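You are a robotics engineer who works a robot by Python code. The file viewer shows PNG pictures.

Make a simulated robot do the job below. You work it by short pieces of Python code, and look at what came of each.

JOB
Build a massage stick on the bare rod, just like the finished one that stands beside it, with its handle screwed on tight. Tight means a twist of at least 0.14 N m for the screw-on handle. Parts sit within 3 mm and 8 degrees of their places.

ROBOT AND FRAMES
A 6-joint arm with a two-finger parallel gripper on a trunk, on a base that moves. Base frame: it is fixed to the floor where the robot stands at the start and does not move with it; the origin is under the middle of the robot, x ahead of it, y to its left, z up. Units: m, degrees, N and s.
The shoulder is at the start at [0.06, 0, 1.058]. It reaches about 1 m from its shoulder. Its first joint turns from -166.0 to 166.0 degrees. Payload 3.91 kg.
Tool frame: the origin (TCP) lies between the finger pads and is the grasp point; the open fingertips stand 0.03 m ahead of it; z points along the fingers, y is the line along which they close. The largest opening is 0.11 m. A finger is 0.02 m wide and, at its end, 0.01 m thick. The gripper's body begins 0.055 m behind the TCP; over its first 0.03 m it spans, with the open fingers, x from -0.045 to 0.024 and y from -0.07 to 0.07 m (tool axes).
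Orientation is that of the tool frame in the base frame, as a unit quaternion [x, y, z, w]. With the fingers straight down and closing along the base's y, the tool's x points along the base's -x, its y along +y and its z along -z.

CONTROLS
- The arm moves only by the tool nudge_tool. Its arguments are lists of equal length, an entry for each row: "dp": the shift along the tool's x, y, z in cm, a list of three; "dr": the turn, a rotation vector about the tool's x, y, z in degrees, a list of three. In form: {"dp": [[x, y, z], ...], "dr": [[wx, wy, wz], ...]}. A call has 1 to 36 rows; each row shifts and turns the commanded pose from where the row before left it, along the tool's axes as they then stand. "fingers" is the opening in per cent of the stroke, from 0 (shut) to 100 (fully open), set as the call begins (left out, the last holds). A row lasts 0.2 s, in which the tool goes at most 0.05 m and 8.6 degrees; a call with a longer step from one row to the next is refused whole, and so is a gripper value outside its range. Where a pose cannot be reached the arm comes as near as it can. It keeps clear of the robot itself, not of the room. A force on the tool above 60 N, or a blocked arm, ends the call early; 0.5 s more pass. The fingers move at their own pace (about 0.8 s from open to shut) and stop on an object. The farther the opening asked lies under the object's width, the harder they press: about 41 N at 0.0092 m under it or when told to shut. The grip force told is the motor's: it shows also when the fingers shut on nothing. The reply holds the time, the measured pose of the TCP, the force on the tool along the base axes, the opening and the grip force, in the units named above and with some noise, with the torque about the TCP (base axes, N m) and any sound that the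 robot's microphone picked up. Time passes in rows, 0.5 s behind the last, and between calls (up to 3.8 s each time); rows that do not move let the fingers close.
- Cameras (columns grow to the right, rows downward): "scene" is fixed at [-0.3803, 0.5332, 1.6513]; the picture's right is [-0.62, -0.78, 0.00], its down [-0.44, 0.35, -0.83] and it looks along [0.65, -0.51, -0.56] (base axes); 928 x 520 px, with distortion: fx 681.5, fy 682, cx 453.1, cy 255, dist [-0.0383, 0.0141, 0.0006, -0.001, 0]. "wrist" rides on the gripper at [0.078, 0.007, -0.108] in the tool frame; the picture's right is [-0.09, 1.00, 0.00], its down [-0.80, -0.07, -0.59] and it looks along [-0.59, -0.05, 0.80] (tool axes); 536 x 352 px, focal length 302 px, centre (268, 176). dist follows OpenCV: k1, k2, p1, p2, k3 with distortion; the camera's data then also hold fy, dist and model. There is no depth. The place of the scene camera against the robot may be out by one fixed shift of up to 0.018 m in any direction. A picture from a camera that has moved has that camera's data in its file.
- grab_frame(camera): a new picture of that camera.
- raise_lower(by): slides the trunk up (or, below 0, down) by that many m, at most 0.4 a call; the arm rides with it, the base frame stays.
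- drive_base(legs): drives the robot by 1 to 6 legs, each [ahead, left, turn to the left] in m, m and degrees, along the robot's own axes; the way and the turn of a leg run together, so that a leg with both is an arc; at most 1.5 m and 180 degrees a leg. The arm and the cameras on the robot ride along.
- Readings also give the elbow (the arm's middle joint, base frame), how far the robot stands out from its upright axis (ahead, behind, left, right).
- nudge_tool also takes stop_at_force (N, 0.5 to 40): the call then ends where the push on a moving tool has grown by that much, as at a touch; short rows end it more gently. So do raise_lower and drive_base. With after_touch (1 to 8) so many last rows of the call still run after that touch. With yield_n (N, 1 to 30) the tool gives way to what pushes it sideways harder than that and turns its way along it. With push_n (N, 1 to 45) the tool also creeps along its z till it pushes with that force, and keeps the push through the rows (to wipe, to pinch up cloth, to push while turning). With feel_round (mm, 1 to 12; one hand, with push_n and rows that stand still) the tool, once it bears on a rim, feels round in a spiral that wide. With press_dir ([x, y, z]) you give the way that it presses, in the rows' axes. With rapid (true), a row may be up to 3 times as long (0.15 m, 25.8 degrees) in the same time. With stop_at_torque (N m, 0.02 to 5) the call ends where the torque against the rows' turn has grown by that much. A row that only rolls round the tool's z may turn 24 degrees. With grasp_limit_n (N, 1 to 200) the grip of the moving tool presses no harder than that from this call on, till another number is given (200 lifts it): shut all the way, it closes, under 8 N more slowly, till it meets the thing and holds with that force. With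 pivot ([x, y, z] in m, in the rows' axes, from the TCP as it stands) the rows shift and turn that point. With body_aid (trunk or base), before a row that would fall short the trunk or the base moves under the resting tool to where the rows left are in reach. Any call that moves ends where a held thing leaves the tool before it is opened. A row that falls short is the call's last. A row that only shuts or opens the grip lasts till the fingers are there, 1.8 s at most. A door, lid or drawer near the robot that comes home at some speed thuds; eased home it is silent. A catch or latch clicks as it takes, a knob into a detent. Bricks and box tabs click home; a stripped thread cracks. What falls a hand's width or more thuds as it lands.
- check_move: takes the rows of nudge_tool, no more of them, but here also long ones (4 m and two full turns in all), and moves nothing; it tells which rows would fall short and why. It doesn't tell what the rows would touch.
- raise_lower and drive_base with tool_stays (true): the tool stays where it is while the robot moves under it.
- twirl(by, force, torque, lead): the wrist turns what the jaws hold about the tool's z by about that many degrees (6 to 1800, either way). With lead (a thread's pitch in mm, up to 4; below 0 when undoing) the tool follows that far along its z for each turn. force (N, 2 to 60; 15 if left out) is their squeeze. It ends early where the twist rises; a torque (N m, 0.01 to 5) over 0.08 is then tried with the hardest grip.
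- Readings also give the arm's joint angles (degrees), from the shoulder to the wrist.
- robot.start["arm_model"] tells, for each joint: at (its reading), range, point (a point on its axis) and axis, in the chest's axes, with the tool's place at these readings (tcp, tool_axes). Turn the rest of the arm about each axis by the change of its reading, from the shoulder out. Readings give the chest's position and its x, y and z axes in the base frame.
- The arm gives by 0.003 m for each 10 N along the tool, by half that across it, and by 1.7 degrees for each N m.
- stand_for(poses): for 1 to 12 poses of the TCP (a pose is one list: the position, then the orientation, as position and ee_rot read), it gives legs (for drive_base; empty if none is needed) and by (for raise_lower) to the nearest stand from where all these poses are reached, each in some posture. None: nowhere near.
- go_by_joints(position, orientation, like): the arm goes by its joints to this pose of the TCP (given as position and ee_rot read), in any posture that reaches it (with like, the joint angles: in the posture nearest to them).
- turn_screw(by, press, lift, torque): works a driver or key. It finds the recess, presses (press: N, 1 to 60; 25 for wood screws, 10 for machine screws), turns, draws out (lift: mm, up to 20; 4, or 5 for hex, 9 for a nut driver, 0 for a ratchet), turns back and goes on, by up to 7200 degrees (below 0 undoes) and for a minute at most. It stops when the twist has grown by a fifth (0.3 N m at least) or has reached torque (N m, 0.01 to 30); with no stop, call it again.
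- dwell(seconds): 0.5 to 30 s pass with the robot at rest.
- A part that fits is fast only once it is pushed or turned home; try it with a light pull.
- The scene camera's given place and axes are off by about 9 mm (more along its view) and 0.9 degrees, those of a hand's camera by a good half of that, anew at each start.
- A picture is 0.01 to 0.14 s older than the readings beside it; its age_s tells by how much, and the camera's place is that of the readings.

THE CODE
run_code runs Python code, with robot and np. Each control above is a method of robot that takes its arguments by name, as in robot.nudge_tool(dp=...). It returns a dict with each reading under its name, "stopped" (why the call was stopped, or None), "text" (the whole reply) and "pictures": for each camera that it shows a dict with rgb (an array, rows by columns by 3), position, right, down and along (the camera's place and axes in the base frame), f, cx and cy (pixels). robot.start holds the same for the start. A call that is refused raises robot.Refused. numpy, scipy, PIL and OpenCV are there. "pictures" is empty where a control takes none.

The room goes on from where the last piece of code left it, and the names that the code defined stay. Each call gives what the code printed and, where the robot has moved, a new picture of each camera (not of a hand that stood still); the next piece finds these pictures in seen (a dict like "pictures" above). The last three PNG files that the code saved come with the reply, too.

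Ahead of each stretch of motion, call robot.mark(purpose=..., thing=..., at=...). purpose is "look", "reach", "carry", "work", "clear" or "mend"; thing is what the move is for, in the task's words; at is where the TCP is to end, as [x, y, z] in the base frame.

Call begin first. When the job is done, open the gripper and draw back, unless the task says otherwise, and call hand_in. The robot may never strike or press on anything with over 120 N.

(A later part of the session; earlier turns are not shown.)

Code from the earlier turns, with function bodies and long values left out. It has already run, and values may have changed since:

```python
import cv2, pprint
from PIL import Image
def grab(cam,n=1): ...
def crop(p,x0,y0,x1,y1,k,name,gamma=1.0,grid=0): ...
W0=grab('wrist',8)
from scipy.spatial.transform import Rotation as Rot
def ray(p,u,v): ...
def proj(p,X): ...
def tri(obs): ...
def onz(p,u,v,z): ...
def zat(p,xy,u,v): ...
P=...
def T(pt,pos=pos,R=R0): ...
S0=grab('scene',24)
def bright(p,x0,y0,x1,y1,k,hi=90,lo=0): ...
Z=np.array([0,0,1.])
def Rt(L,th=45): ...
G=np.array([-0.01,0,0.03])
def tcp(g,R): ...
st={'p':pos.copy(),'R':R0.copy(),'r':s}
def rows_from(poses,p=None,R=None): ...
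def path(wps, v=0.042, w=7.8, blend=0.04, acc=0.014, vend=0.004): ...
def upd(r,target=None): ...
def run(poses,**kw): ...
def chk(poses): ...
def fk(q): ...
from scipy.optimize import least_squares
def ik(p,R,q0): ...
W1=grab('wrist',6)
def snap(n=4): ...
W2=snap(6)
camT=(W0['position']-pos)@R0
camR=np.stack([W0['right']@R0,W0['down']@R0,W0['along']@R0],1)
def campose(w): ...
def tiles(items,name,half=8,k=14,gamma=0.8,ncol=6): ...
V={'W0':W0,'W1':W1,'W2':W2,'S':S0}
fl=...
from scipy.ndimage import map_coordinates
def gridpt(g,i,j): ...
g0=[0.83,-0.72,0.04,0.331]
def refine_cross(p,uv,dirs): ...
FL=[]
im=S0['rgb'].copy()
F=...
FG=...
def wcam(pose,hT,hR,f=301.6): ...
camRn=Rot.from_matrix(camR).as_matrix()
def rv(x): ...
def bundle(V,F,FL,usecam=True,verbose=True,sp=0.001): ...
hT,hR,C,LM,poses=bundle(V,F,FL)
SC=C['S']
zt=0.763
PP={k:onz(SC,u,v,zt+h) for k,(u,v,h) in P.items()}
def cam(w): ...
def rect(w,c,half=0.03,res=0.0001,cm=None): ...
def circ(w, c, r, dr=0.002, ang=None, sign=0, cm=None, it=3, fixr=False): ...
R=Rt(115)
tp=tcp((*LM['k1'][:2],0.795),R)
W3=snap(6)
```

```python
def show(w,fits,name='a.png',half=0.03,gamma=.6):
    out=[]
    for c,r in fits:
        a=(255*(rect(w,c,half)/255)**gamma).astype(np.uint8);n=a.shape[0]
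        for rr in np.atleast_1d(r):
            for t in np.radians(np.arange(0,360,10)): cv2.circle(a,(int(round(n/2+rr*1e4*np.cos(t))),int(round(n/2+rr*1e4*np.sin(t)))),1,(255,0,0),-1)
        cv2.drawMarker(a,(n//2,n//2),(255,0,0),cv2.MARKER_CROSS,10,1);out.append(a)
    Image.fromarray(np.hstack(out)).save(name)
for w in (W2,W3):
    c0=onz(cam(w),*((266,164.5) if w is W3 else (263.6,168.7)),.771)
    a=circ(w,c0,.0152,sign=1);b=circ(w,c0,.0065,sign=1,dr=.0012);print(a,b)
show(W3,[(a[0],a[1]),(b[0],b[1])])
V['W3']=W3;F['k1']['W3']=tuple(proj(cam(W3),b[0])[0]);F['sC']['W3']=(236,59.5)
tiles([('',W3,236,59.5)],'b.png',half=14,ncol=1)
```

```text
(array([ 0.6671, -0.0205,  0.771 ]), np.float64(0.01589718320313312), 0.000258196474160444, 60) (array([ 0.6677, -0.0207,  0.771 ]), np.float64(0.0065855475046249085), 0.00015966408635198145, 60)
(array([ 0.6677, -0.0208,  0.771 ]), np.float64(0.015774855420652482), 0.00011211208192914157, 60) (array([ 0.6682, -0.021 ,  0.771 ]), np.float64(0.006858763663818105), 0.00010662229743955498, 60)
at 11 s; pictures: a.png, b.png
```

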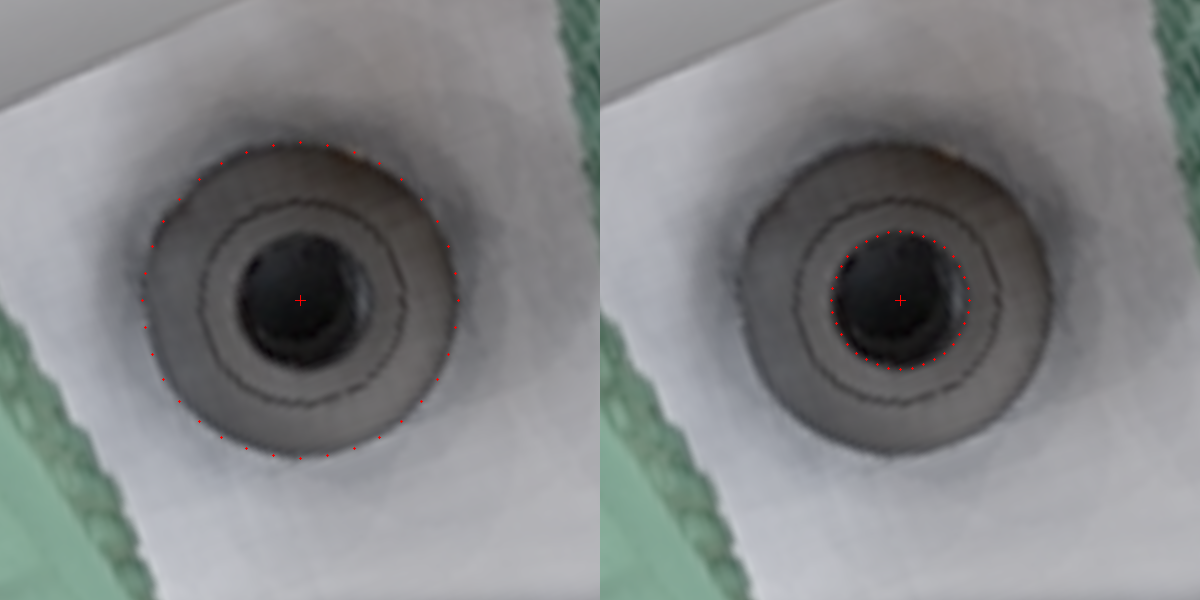

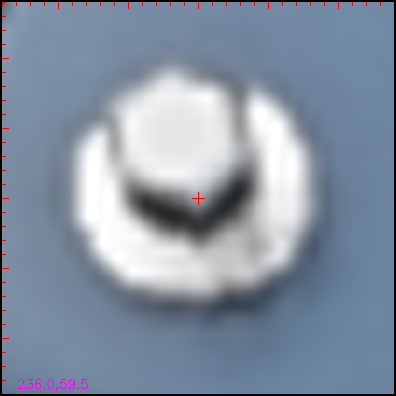

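```python
def rebase(): st['p'],st['R']=st['m'].copy(),st['M'].copy()
rebase();R=Rt(115);c=np.array([0.668,-0.0209,0])
robot.mark(purpose='reach',thing='black ring',at=tcp(c+.764*Z,R).tolist())
ps=path([(tcp(c+.768*Z,R),R)],v=.01,acc=.006,vend=.002)+[(tcp(c+z*Z,R),R) for z in np.arange(.767,.7575,-.001)]
ps.append((ps[-1][0]+.001*Z,R))
r=run(ps,stop_at_force=3,after_touch=1)
W4=snap();crop(W4,150,80,380,230,6,'a.png',0.6,10)
```

```text
t 14.4 G [ 0.6677 -0.022   0.7645] err mm [-0.3 -1.2  5.5] deg [ 0.32 -0.07  0.07] F [0.2, -0.2, 0.2] M [-0.04, -0.01, -0.01] gap 0.0461 0.1 stop: None
  > joints allow a turn about the tool's z of: [200.0, -130.0]
  > a touch in row 12; it went on from row 16
at 14 s; pictures: scene, wrist, a.png
```

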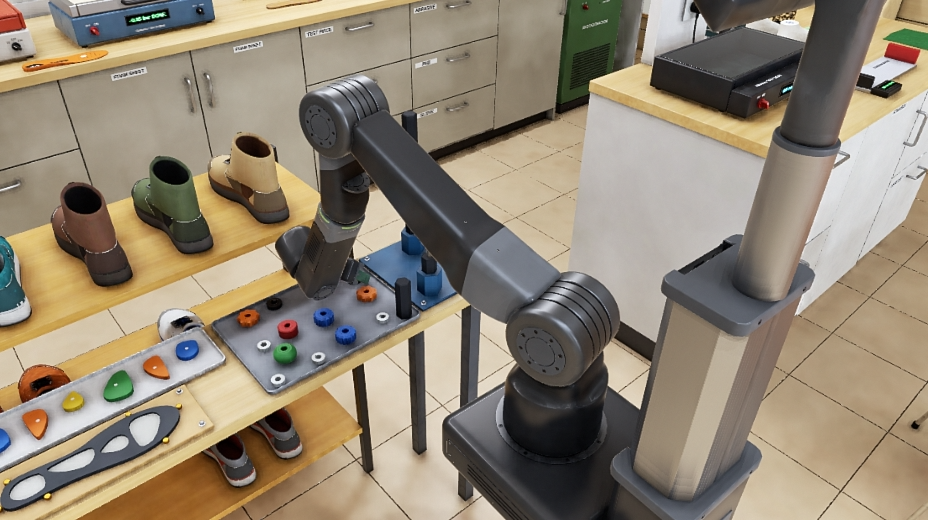

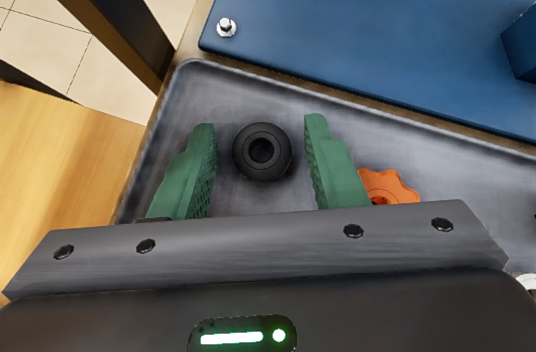

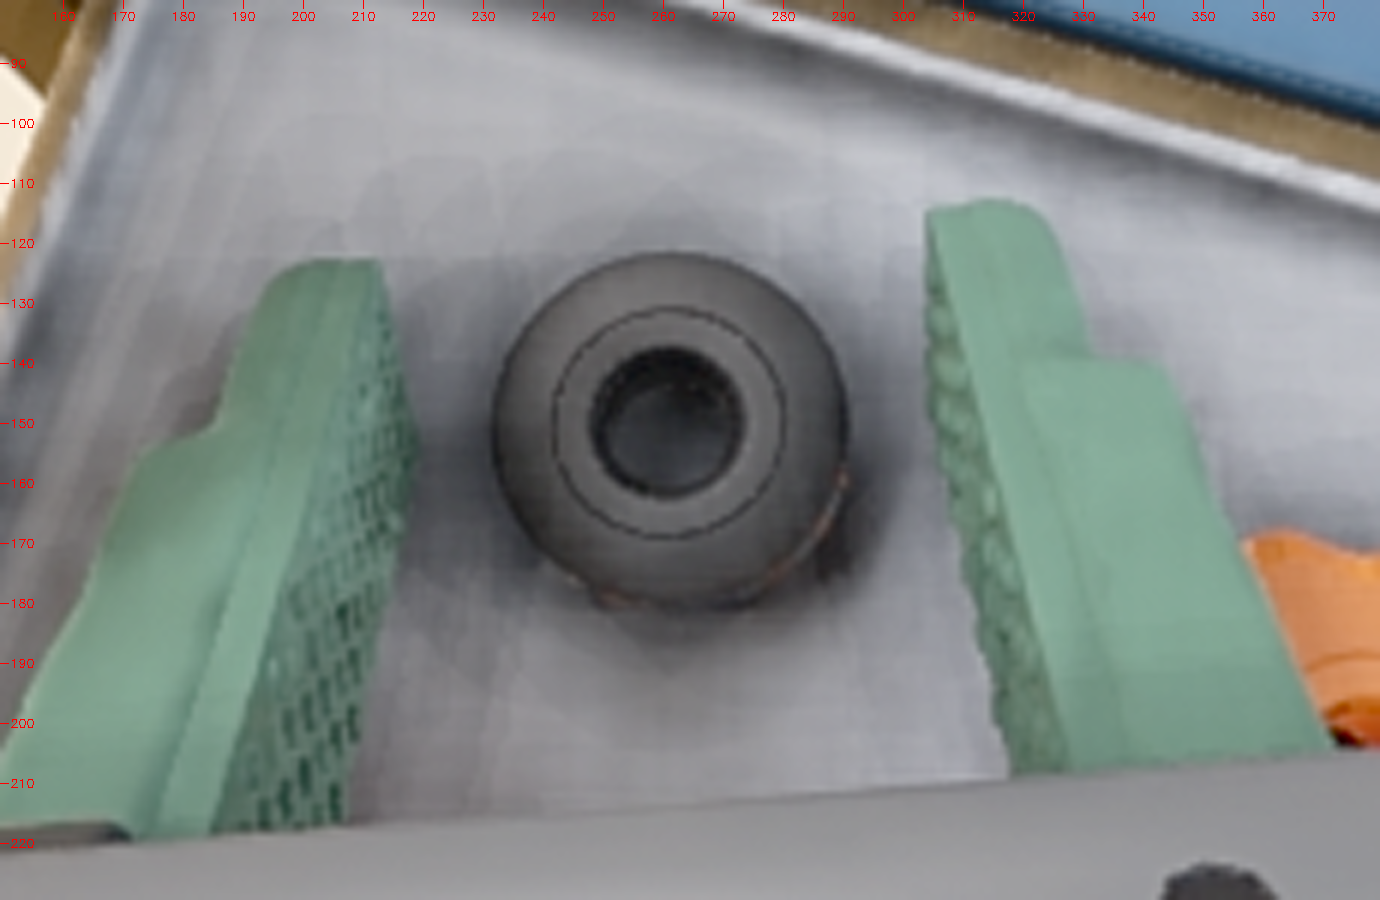

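```python
rebase()
c0=onz(cam(W4),260.8,150,.7715);a=circ(W4,c0,.0155,sign=1);b=circ(W4,c0,.0067,sign=1,dr=.0012);print(a,b,'G',st['m']+st['M']@G)
robot.mark(purpose='reach',thing='black ring',at=st['p'].tolist())
r=run([(st['p'],st['R'])],fingers=0,grasp_limit_n=22)
W5=snap();crop(W5,150,80,380,230,6,'a.png',0.6,10)
```

```text
(array([ 0.6671, -0.0205,  0.7715]), np.float64(0.01563141154579749), 5.795750121493845e-05, 59) (array([ 0.6672, -0.0207,  0.7715]), np.float64(0.00677207582154231), 5.491477308443814e-05, 60) G [ 0.6677 -0.022   0.7645]
t 15.8 G [ 0.6685 -0.023   0.7657] err mm [ 0.8 -0.8  1.1] deg [-0.43 -0.08 -0.18] F [0.7, 0.0, 0.8] M [-0.02, 0.01, -0.05] gap 0.0306 20.3 stop: None
  > mean force: [0.09, 0.15, 0.05]
  > joints allow a turn about the tool's z of: [200.0, -130.0]
at 16 s; pictures: scene, wrist, a.png
```

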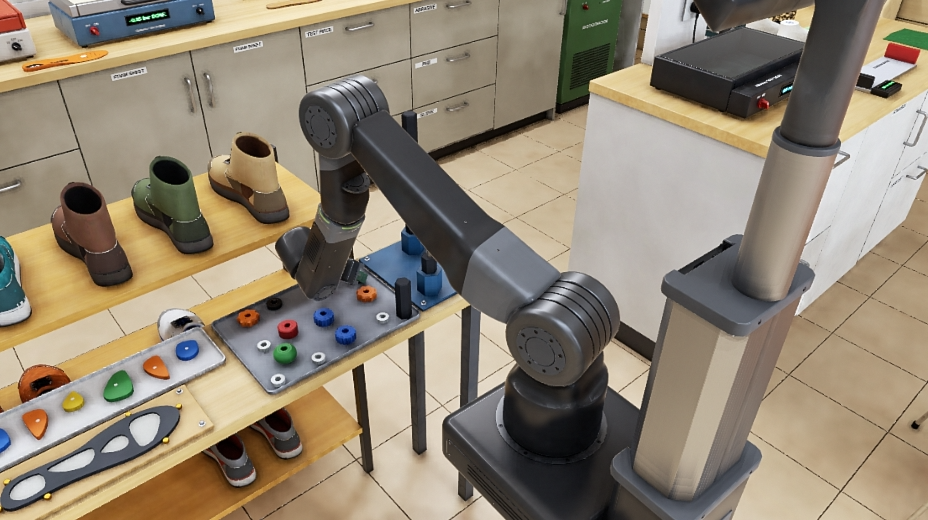

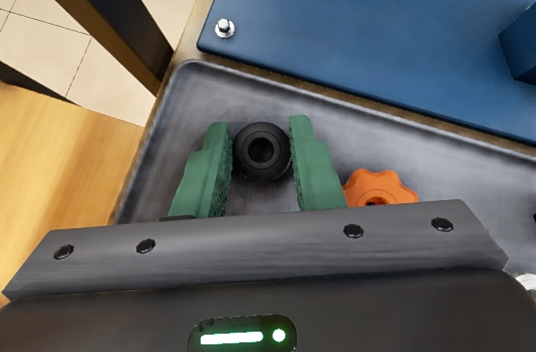

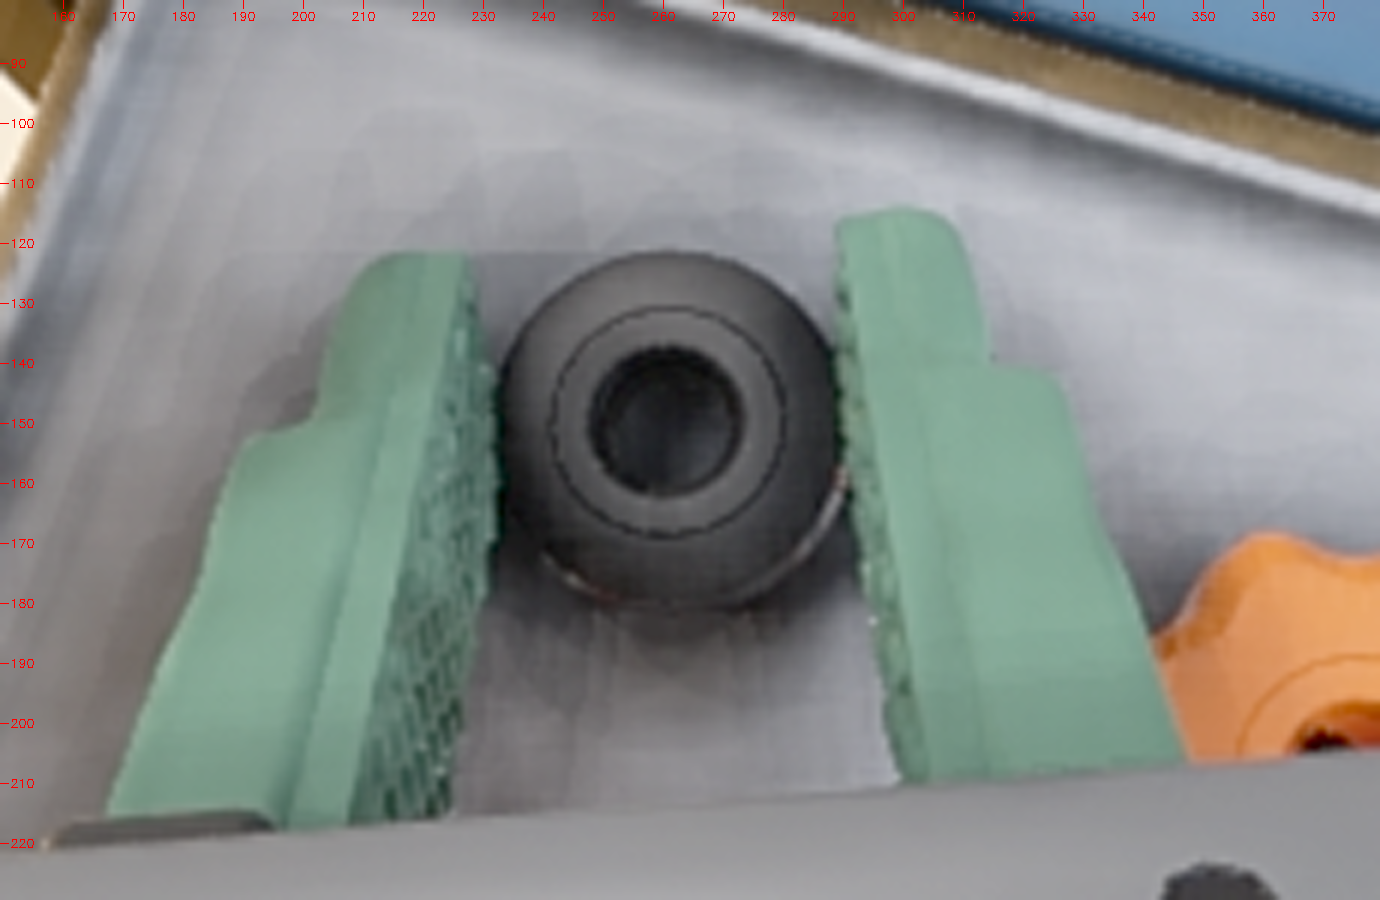

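```python
for w in (W0,W1,W2,W3,W4,W5):
    p,Rr=campose(w);print(p,(1000*(p-w['pose'][0])).round(1),np.degrees(Rot.from_matrix(Rr@w['pose'][1].T).as_rotvec()).round(2),'vs 115:',np.degrees(Rot.from_matrix(Rr@Rt(115).T).as_rotvec()).round(2))
print(r['pictures']['wrist']['position'],W5['position'],seen['wrist']['position'])
```

```text
[ 0.2074 -0.4243  1.1621] [0. 0. 0.] [-0. -0.  0.] vs 115: [  44.94  -28.33 -108.23]
[ 0.5241 -0.0564  1.1572] [-2.9  1.9 -0.6] [0.04 0.01 0.03] vs 115: [ 0.03  0.08 -5.  ]
[0.6454 0.0042 0.9558] [-1.7 -1.4 -0.9] [0.05 0.05 0.06] vs 115: [-0.14  0.25 -0.03]
[ 0.6628 -0.012   0.8224] [-1.4 -1.3 -0.7] [ 0.13 -0.04 -0.01] vs 115: [-0.19  0.24 -0.03]
[ 0.6612 -0.0095  0.7922] [-0.5 -0.2 -0.6] [-0.06  0.08 -0.14] vs 115: [ 0.26  0.01 -0.06]
[ 0.6603 -0.0106  0.792 ] [-2.2 -0.5 -1.9] [ 0.04  0.16 -0.05] vs 115: [-0.08  0.01 -0.16]
Traceback (most recent call last):
  File "code19", line 3, in <module>
    print(r['pictures']['wrist']['position'],W5['position'],seen['wrist']['position'])
          ~~~~~~~~~~~~~^^^^^^^^^
KeyError: 'wrist'
at 16 s; pictures: none, as the robot has not moved
```

```python
def localcam(L=110,th=45):
    # camera with the fingers' low corner G at the origin and the nominal lean
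    R=Rt(L,th);return wcam((-R@G,R),hT,hR)
LC=localcam(110)
def holefit(w,h,r=.0068,sign=0,uv=None):
    c0=np.array([0,0,h]) if uv is None else onz(LC,*uv,h)
    return circ(w,c0,r,sign=sign,dr=.002,cm=LC)
hole=holefit(W5,.007,sign=1,uv=(260.5,150));print(hole)
ROD=np.array([0.5413,-0.1307,0]);ZTIP=1.028;ZFOOT=0.850
RR=Rt(110);off=hole[0]*[1,1,0]
st['p']=tcp((0.668,-0.0218,0.7648),Rt(115));st['R']=Rt(115)
tp=tcp(ROD-off+(ZTIP+.010)*Z,RR)
robot.mark(purpose='carry',thing='black ring',at=tp.tolist())
r=run(path([(tcp((0.668,-0.022,0.84),Rt(115)),Rt(115)),(tcp((0.60,-0.08,1.055),RR),RR),(tp+.017*Z,RR),(tp,RR)]))
W6=snap();crop(W6,150,80,380,230,6,'a.png',0.6,10);print(campose(W6)[0]-st['p'])
```

```text
(array([-0.0003,  0.0013,  0.007 ]), np.float64(0.006804277405757719), 5.451439873921989e-05, 60)
t 18.7 G [ 0.54   -0.1343  1.0397] err mm [-1.7 -2.3  1.7] deg [-0.02 -0.3   0.12] F [0.2, 0.5, -0.3] M [0.02, -0.02, -0.03] gap 0.0306 18.7 stop: None
  > joints allow a turn about the tool's z of: [230.0, -110.0]
[-0.0044 -0.0012  0.0008]
at 19 s; pictures: scene, wrist, a.png
```

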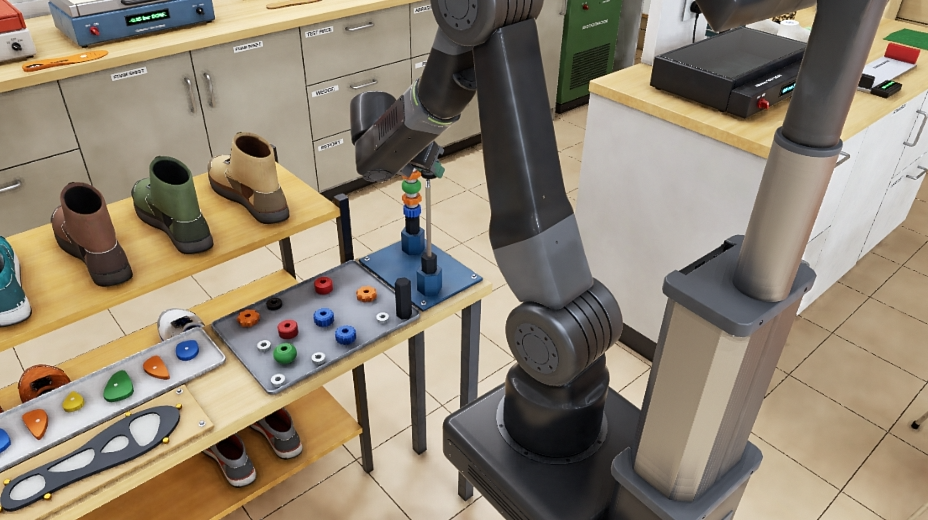

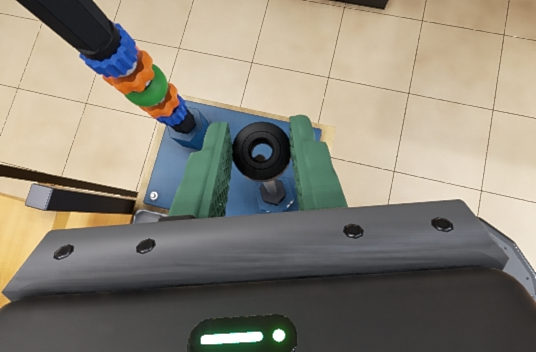

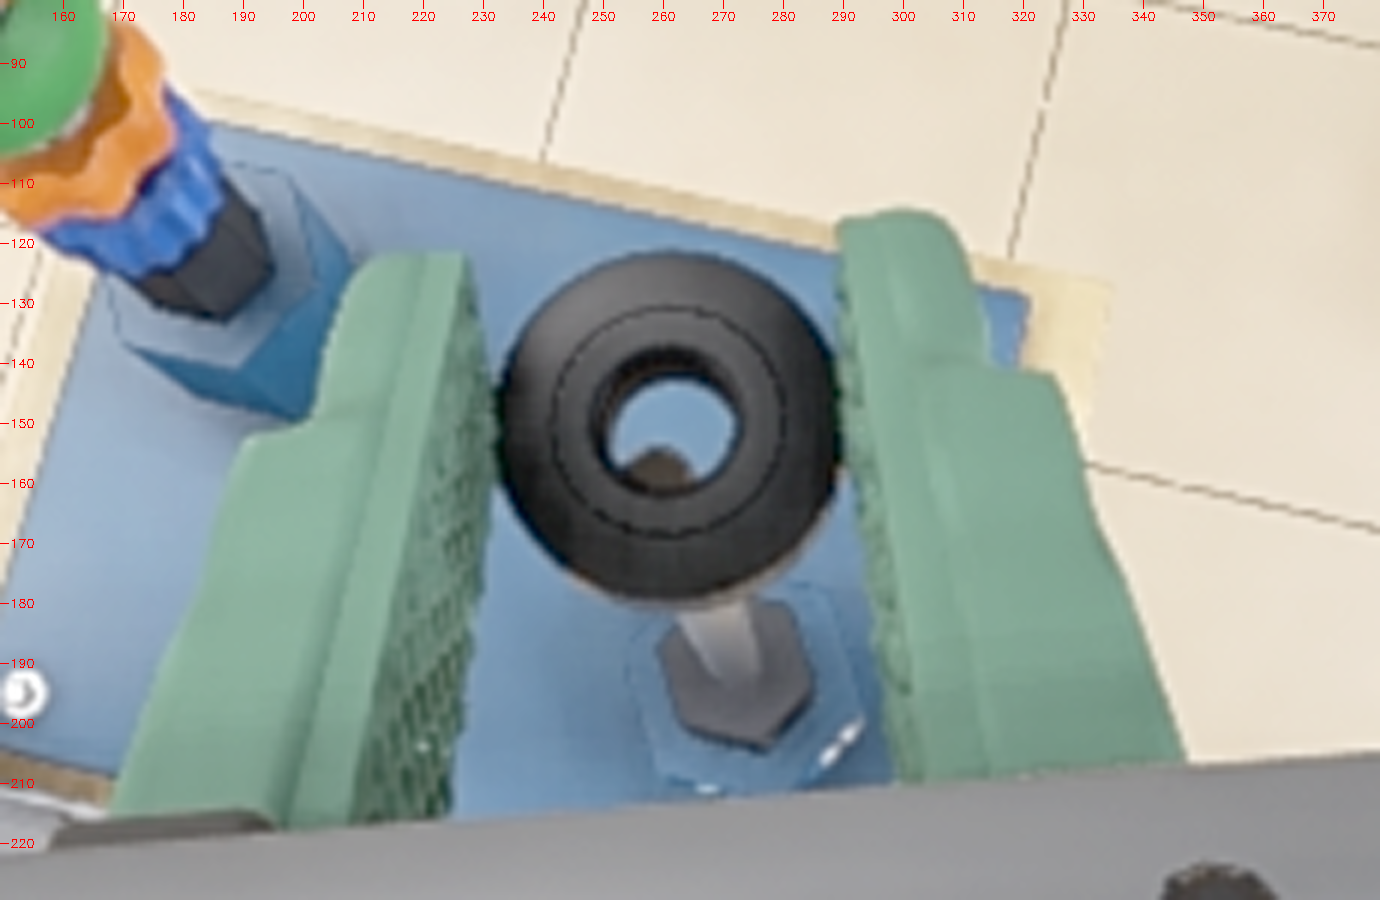

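```python
hole=holefit(W6,.007,sign=0,uv=(260.5,150));print(hole)
print('tip',onz(LC,259.3,159.7,-.011),'foot',onz(LC,272,191,-.189),'screwC',onz(LC,153.3,195,.767-1.039), LM['sC']-ROD)
tiles([('',W6,259.3,159.7),('',W6,272,191),('',W6,153.3,195)],'a.png',half=16,ncol=3,gamma=.6)
V['W4']=W4;V['W6']=W6;F['k1']['W4']=(260.8,150);F['sC']['W3']=(235.6,59.2);F['sC']['W6']=(153.2,195);F['tip']['W6']=(259.3,159.7);F['foot']['W6']=(272,191)
tiles([('',W4,226,28)],'b.png',half=16,ncol=1)
for i in range(-4,6):
    for j in range(-3,3):
        ij=np.array([i,j],float);cm=cam(W6);P0=proj(cm,gridpt([0.845,-0.715,0.042,0.331],*ij))[0]
        if 10<P0[0]<526 and 5<P0[1]<200:
            ds=[proj(cm,gridpt([0.845,-0.715,0.042,0.331],*(ij+e)))[0]-P0 for e in([.05,0],[0,.05])];ds=[d/np.linalg.norm(d) for d in ds]
            c=[refine_cross(W6,P0+np.array([du,dv]),ds) for du in(-4,-2,0,2,4) for dv in(-4,-2,0,2,4)];c=[x for x in c if x is not None]
            if c: q=np.median(c,0);print(ij,q,q-P0,len(c));FL.append(('W6',ij,q))
```

```text
(array([0.0003, 0.0014, 0.007 ]), np.float64(0.006374537789979059), 0.00015777806054753044, 60)
tip [ 0.0014  0.0034 -0.011 ] foot [ 0.001   0.0041 -0.189 ] screwC [ 0.1731  0.0492 -0.272 ] [0.1729 0.0469 0.7674]
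[-3. -1.] [503.5384  34.52  ] [2.4233 1.6634] 5
[-3.  0.] [492.6521 109.548 ] [2.3657 1.9479] 4
[-3.  1.] [480.8867 190.2158] [2.2404 2.2715] 4
[-2. -1.] [421.9146  20.2691] [2.1714 1.3284] 5
[-2.  0.] [408.2808  92.9621] [1.968  1.5973] 4
[-2.  1.] [393.7259 170.9792] [1.8243 1.9011] 3
[-1.  0.] [328.02   77.199] [1.669  1.2939] 5
[0. 0.] [251.5045  62.183 ] [1.3842 1.0162] 4
[1. 0.] [178.6063  47.7987] [1.2409 0.6981] 4
[2. 1.] [ 85.8346 102.9497] [0.959  0.6466] 4
[3. 1.] [17.4018 87.8437] [0.6435 0.3554] 5
at 19 s; pictures: a.png, b.png
```

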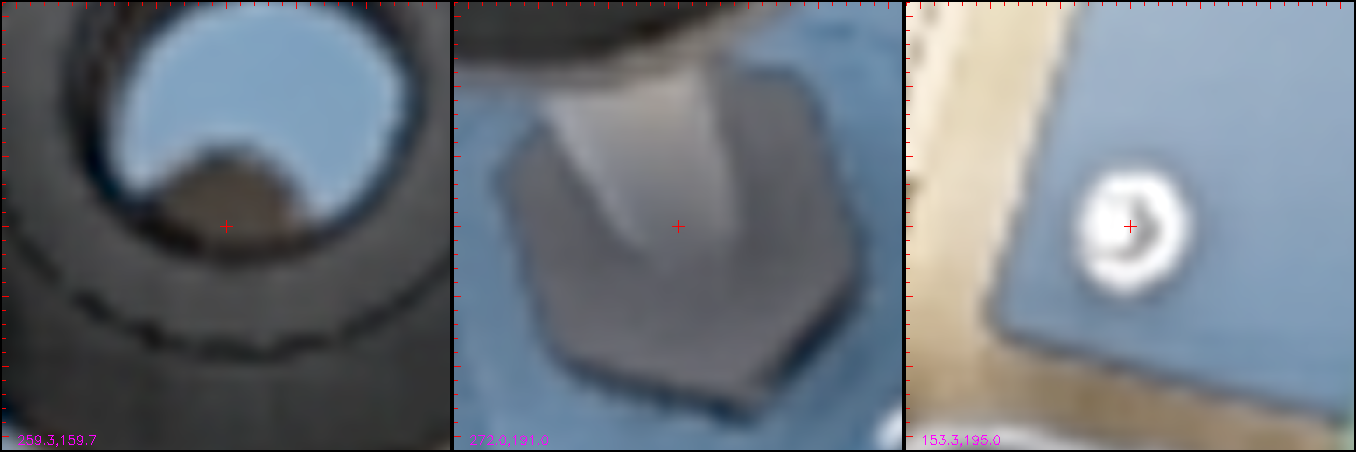

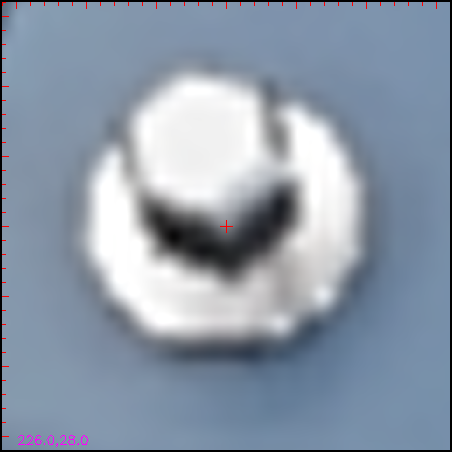

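```python
rebase()
p0=st['p']+[.0017,.0021,0]
robot.mark(purpose='carry',thing='black ring',at=tcp(ROD-off+(ZFOOT+.002)*Z,RR).tolist())
r=run([(p0-z*Z,RR) for z in(.002,.006,.011,.016,.021,.026,.031)],stop_at_force=6)
if not r['stopped']:
    r=run(path([(st['p']-.075*Z,RR)],v=.025,acc=.01))
W7=snap();crop(W7,150,80,380,230,6,'a.png',0.6,10)
```

```text
t 20.6 G [ 0.5417 -0.13    1.0073] err mm [ 0.2  2.  -1.3] deg [0.31 0.16 0.06] F [-0.6, 0.0, -0.1] M [0.0, 0.01, -0.01] gap 0.0306 19.1 stop: None
  > joints allow a turn about the tool's z of: [220.0, -110.0]
t 22.2 G [ 0.5415 -0.1304  0.932 ] err mm [-0.   1.7 -1.7] deg [0.25 0.08 0.08] F [0.7, -0.5, 0.0] M [0.01, 0.03, -0.03] gap 0.0306 19.0 stop: None
  > joints allow a turn about the tool's z of: [210.0, -130.0]
at 22 s; pictures: scene, wrist, a.png
```

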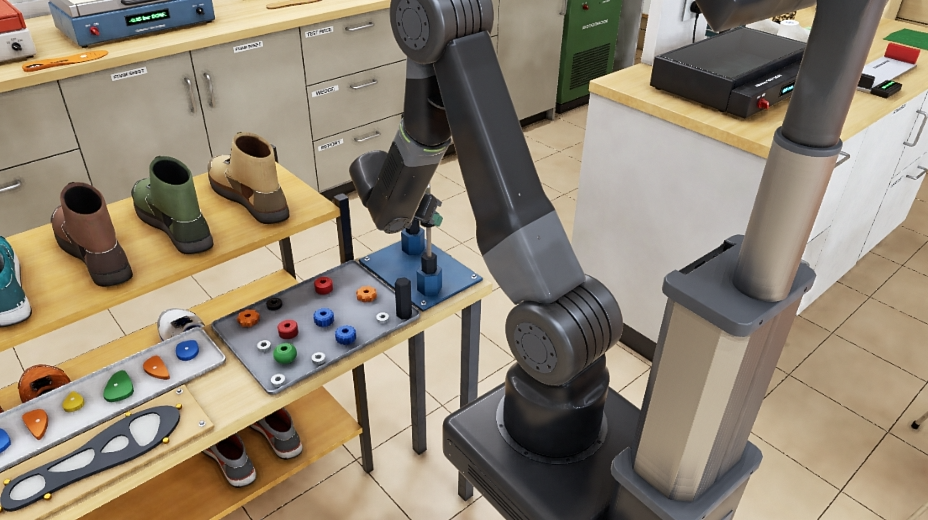

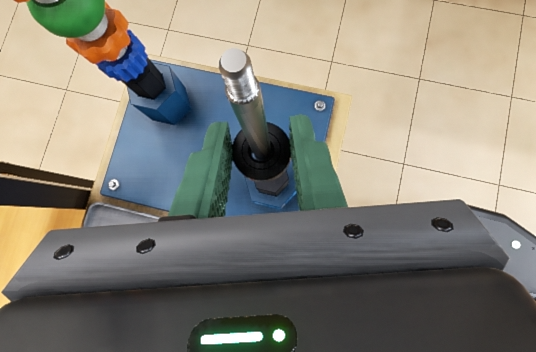

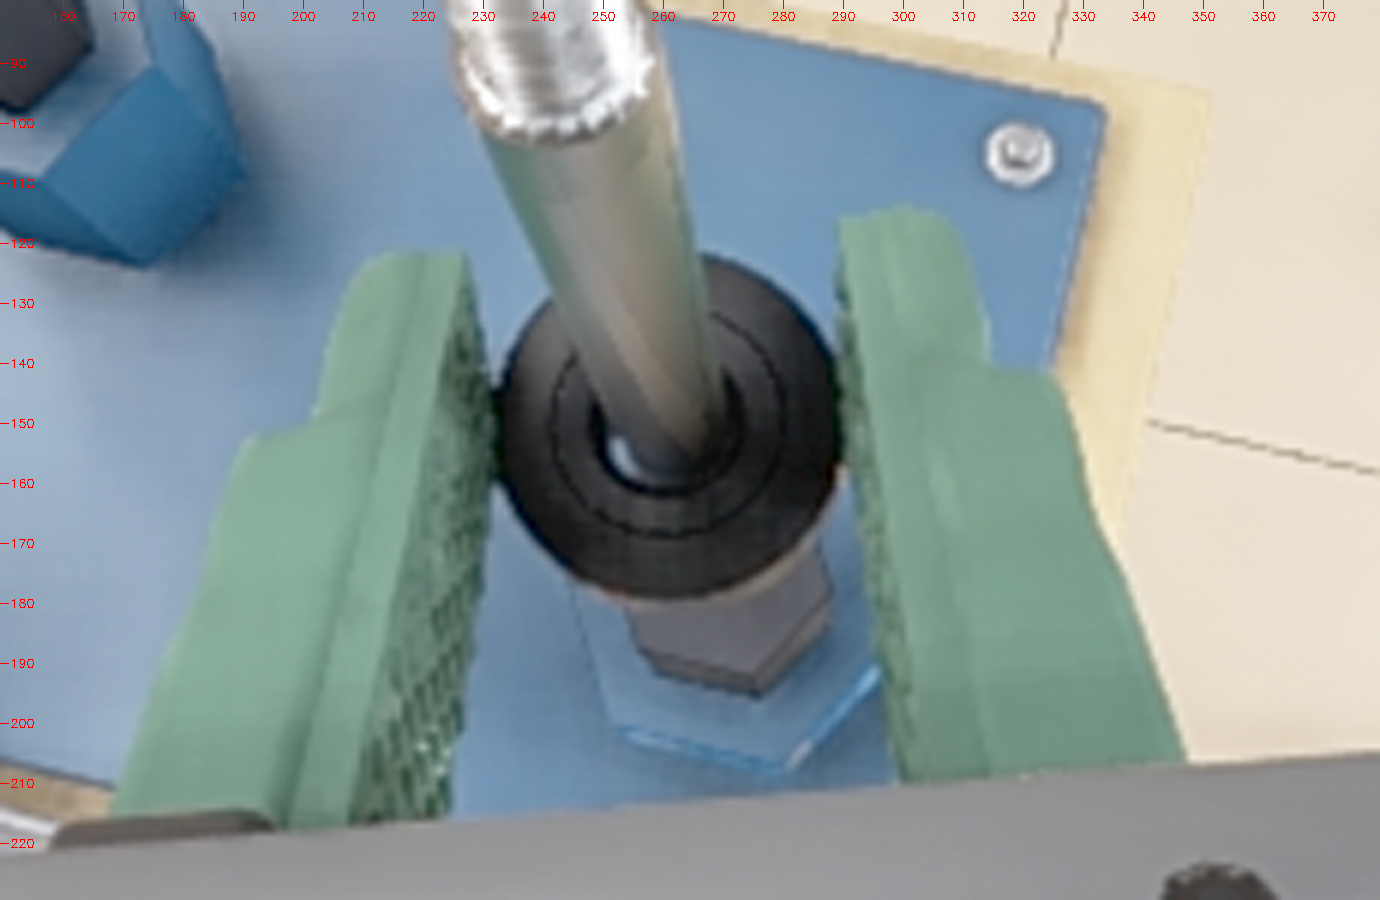

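```python
print('tip rel G',onz(LC,233,62,.0955),'cam',LC['position'])
tp=st['p'].copy();tp[2]=tcp((0,0,ZFOOT+.0045),RR)[2]
r=run(path([(tp,RR)],v=.022,acc=.008,vend=.003))
W8=snap();crop(W8,100,0,430,230,4,'a.png',0.6,10)
```

```text
tip rel G [-0.0008  0.0013  0.0955] cam [-0.0219  0.0334  0.1605]
t 24.0 G [ 0.5419 -0.13    0.855 ] err mm [0.3 2.1 0.5] deg [ 0.17 -0.04  0.05] F [0.4, -1.2, 1.2] M [-0.07, -0.05, 0.0] gap 0.0306 19.7 stop: None
  > joints allow a turn about the tool's z of: [190.0, -140.0]
at 24 s; pictures: scene, wrist, a.png
```

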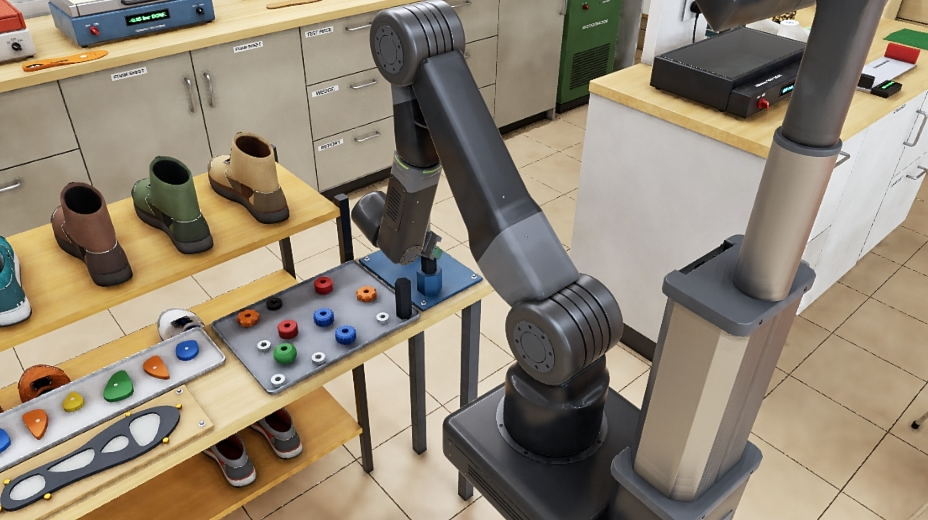

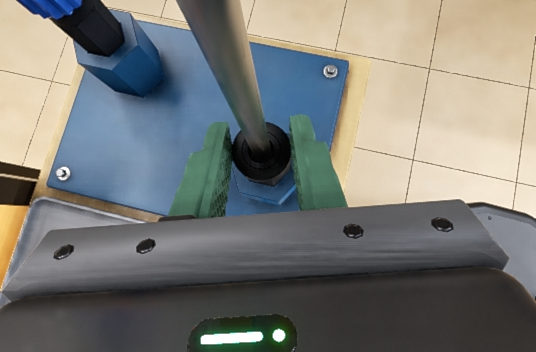

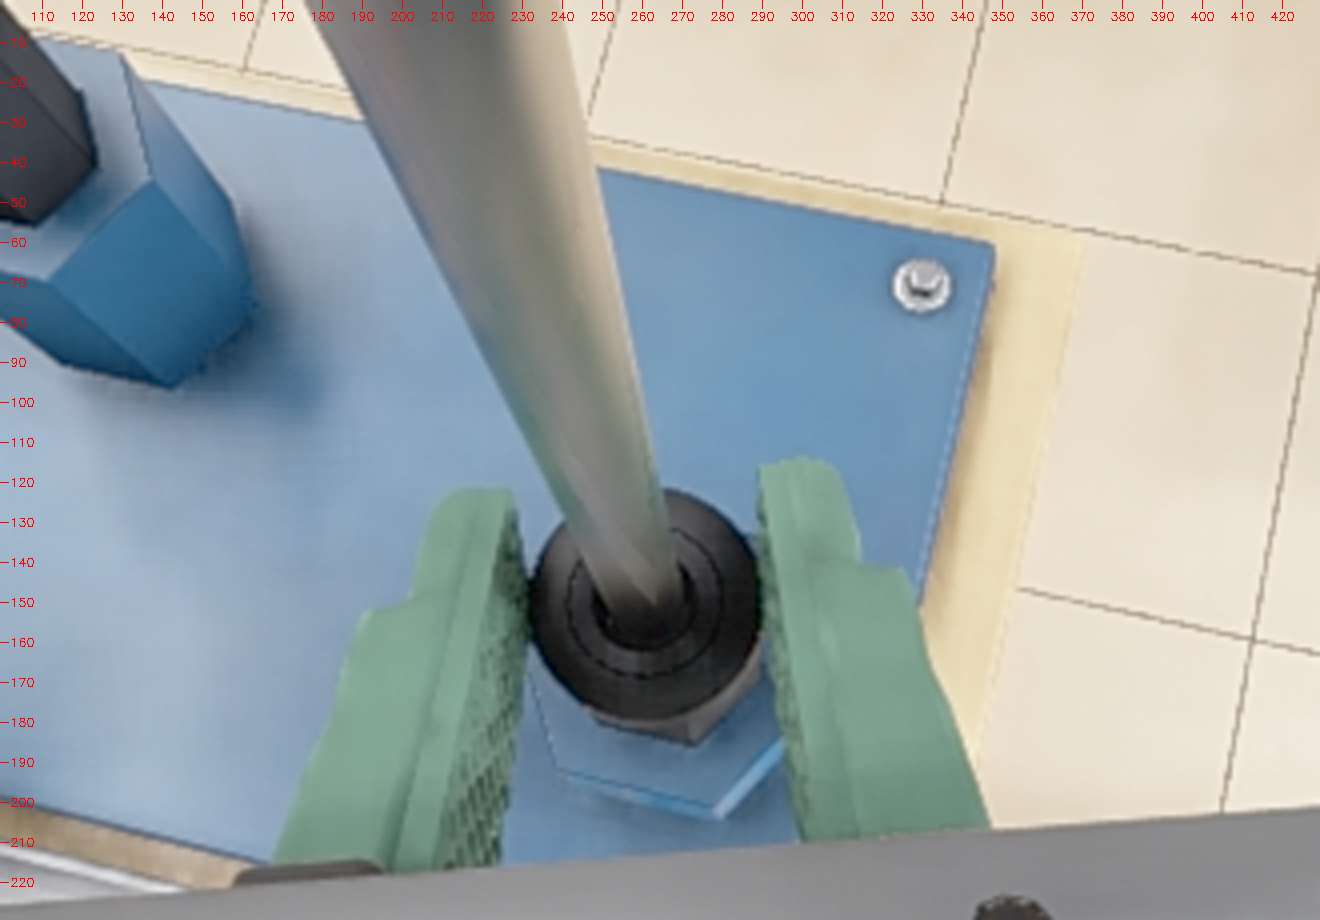

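```python
def Lv(L): return np.array([np.cos(np.radians(L)),np.sin(np.radians(L)),0])
def gpos(): return st['p']+st['R']@G
def release(thing,fingers,down=0.0):
    robot.mark(purpose='clear',thing=thing,at=st['p'].tolist())
    return run([(st['p'],st['R'])],fingers=fingers)
def goto_part(thing,c,L,zg,fingers=None):
    rebase();g=gpos();R=Rt(L);tp=tcp((c[0],c[1],zg),R)
    robot.mark(purpose='reach',thing=thing,at=tp.tolist())
    g1=g+0.045*Lv(110);g1[2]=max(g[2]+.012,.885)
    g2=np.array([c[0],c[1],0])-0.01*Lv(L);g2[2]=zg+.035
    wp=[(tcp(g1,RR),RR)]
    if g1[2]<.93 or c[1]<0.05:
        gm=np.array([g1[0]+(c[0]-g1[0])*.5,min(c[1],.02),.885]);wp.append((tcp(gm,R),R))
    wp+=[(tcp(g2,R),R),(tp,R)]
    kw={} if fingers is None else dict(fingers=fingers)
    return run(path(wp,blend=.05),**kw)
r=run([(st['p']-.0015*Z,RR)])
r=release('black ring',54)
W9=snap();print(holefit(W9,.005,uv=(260.5,151)))
r=goto_part('blue roller',PP['b1'],110,.803)
W10=snap();crop(W10,130,60,400,230,5,'a.png',0.8,10);crop(W9,150,80,380,230,4,'b.png',0.6,10)
```

```text
t 24.4 G [ 0.5419 -0.1298  0.8549] err mm [0.4 2.3 1.9] deg [0.08 0.02 0.01] F [-0.2, -2.0, 5.4] M [-0.18, -0.06, 0.01] gap 0.0306 19.4 stop: None
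  > joints allow a turn about the tool's z of: [190.0, -140.0]
t 25.7 G [ 0.5413 -0.1301  0.853 ] err mm [-0.1  2.   0. ] deg [0.19 0.25 0.11] F [0.4, -0.1, -0.4] M [0.01, -0.01, 0.01] gap 0.0596 0.1 stop: None
  > mean force: [0.27, -0.61, -0.15]
  > joints allow a turn about the tool's z of: [190.0, -140.0]
(array([-0.0005, -0.0001,  0.005 ]), np.float64(0.006794264567716523), 0.00012396684721127952, 60)
t 28.5 G [0.5888 0.0946 0.8024] err mm [-0.1 -1.7 -0.6] deg [-0.08 -0.13  0.15] F [0.1, 0.0, -0.7] M [0.0, -0.01, 0.02] gap 0.0596 0.1 stop: None
  > joints allow a turn about the tool's z of: [200.0, -140.0]
at 29 s; pictures: scene, wrist, a.png, b.png
```

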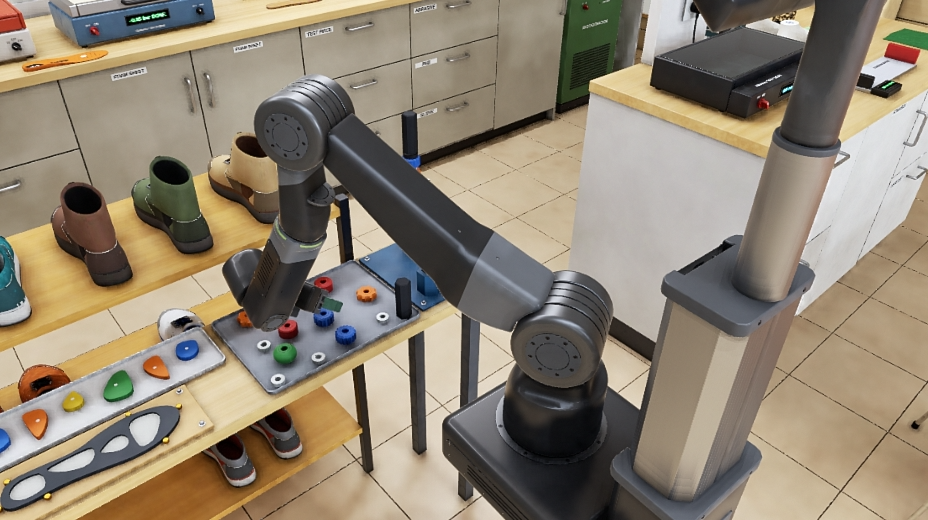

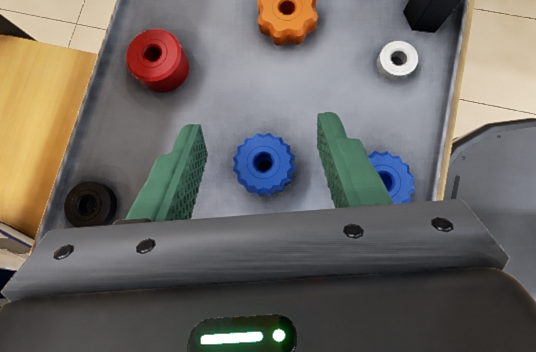

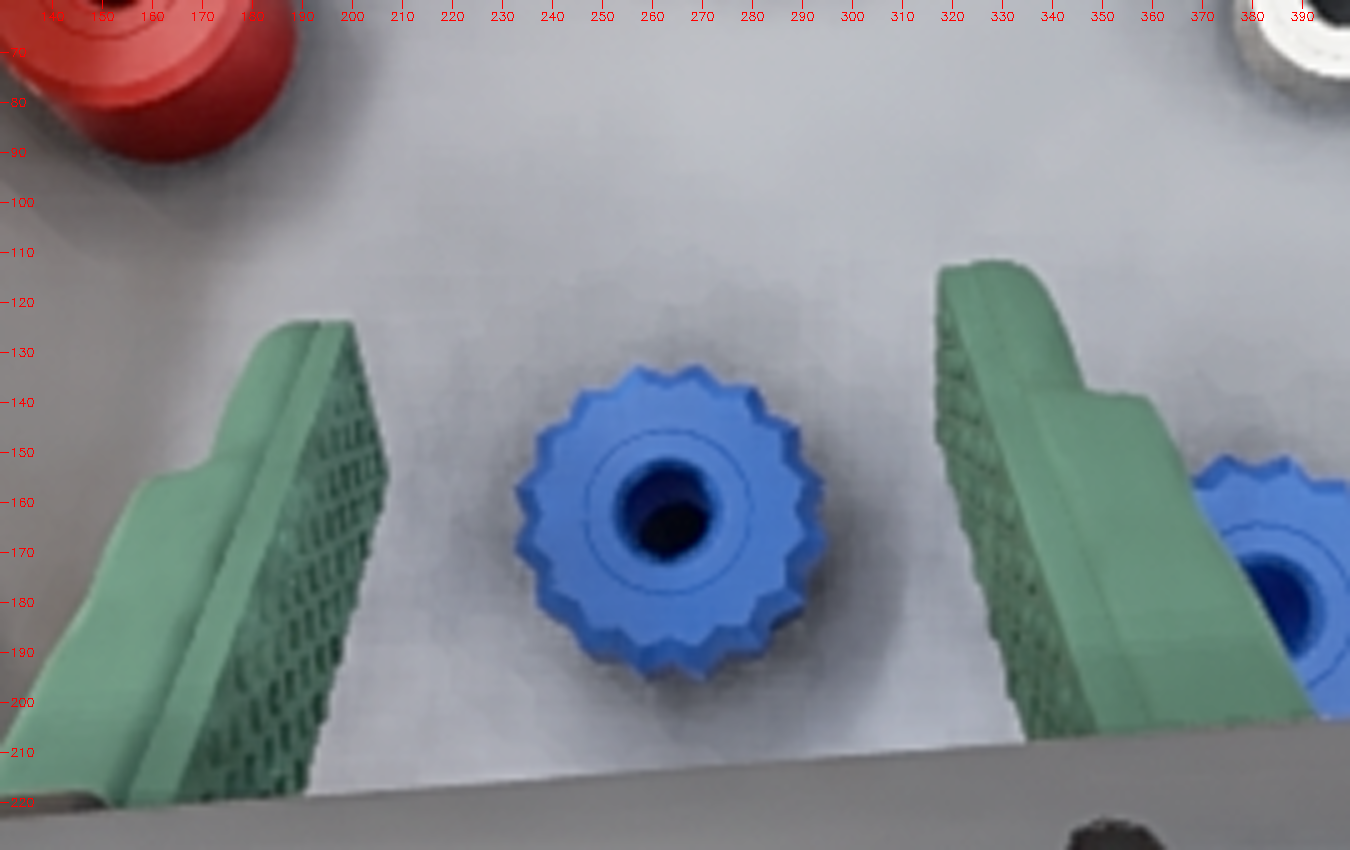

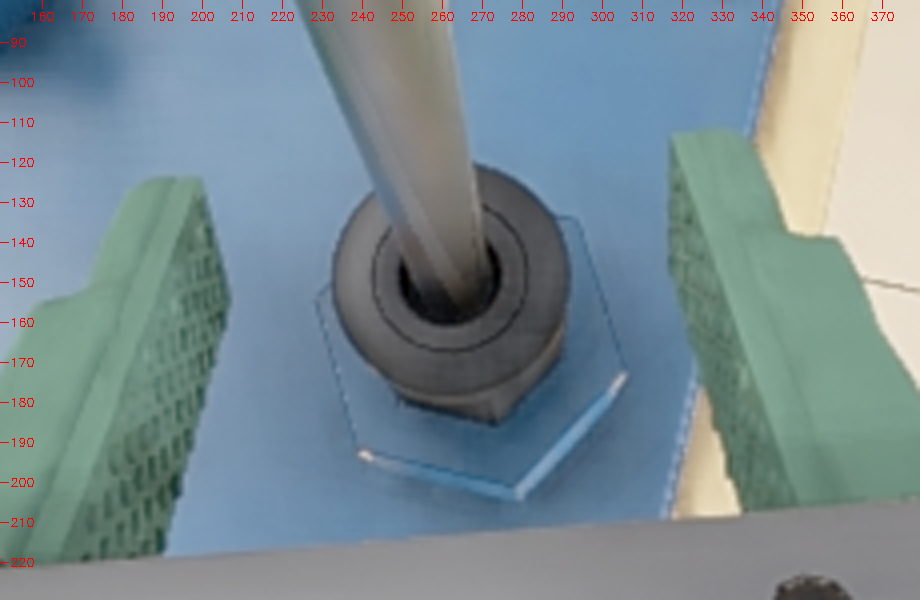

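```python
from scipy.ndimage import gaussian_filter1d as gf
def groove(w,uv,h,r=.0101,cm=None,ang=None):
    # thin dark engraved circle on a part's top: centre and radius at assumed height h
    cm=LC if cm is None else cm
    c=onz(cm,*uv,h);ang=np.radians(np.arange(0,360,5) if ang is None else np.array(ang));D=np.stack([np.cos(ang),np.sin(ang),0*ang],1);gray=np.log(w['mean'].mean(2)+5)
    for dr in(.002,.0012,.001):
        o=np.linspace(-dr,dr,41);pts=[]
        for d in D:
            def sm(oo):
                q=proj(cm,c+(r+oo)[:,None]*d);return map_coordinates(gray,[q[:,1],q[:,0]],order=3,prefilter=False)
            v=np.minimum(sm(o-.0008),sm(o+.0008))-sm(o);i=np.argmax(v)
            if 0<i<40: pts.append((c+(r+o[i])*d)[:2])
        pts=np.array(pts);f=lambda x:np.linalg.norm(pts-x[:2],axis=1)-x[2]
        x=least_squares(f,[c[0],c[1],r],loss='cauchy',f_scale=.00015,x_scale=.001).x;c[:2]=x[:2];r=x[2]
    return c,r,float(np.median(np.abs(f(x)))),len(pts)
for w,uv,h in[(W3,(266,164.5),.7715-.7949),(W4,(260.8,150),.007),(W6,(260.5,150),.007),(W10,(263,161.7),.783-.8024)]:
    print(groove(w,uv,h),circ(w,onz(LC,*uv,h),.0067,dr=.001,cm=LC))
c10=cam(W10)
for k,uv in dict(r1=(152,52),o1=(287,7),w1=(398.5,58),k2=(88,203)).items(): print(k,tri([(c10,*uv),(SC,*P[k][:2])]))
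print('b1',tri([(c10,263,161.7),(SC,322.8,312.7)]))
crop(W10,40,0,460,230,3,'a.png',.8,20)
```

```text
(array([-0.0019,  0.0031, -0.0234]), np.float64(0.010092784194534013), 9.70353962798402e-05, 72) (array([-0.0015,  0.0031, -0.0234]), np.float64(0.006829140594198157), 0.00011491457697293799, 60)
(array([-0.0005,  0.0013,  0.007 ]), np.float64(0.010120980395091576), 4.867067252449248e-05, 72) (array([-0.0004,  0.0013,  0.007 ]), np.float64(0.006790024337575935), 5.6154354477682984e-05, 60)
(array([-0.0004,  0.0012,  0.007 ]), np.float64(0.010183451897172804), 4.9167423692284516e-05, 72) (array([0.0003, 0.0014, 0.007 ]), np.float64(0.006380198803331537), 0.00014870340840585474, 60)
(array([-0.0001,  0.0026, -0.0194]), np.float64(0.01014345918259738), 5.118377272225489e-05, 72) (array([ 0.0006,  0.0024, -0.0194]), np.float64(0.006028857653924017), 0.00013600037663414558, 60)
r1 (array([0.6792, 0.0455, 0.7843]), [0.0006155347951086683, 0.0006155347951086375])
o1 (array([ 0.6037, -0.0126,  0.7761]), [0.0006365107230992626, 0.0006365107230992443])
w1 (array([0.5221, 0.0022, 0.7703]), [0.0006297983068706917, 0.0006297983068707149])
k2 (array([0.693 , 0.1519, 0.7731]), [0.00041015091117591843, 0.0004101509111758824])
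b1 (array([0.5887, 0.097 , 0.7841]), [0.0002478153517208396, 0.0002478153517208965])
at 29 s; pictures: a.png
```

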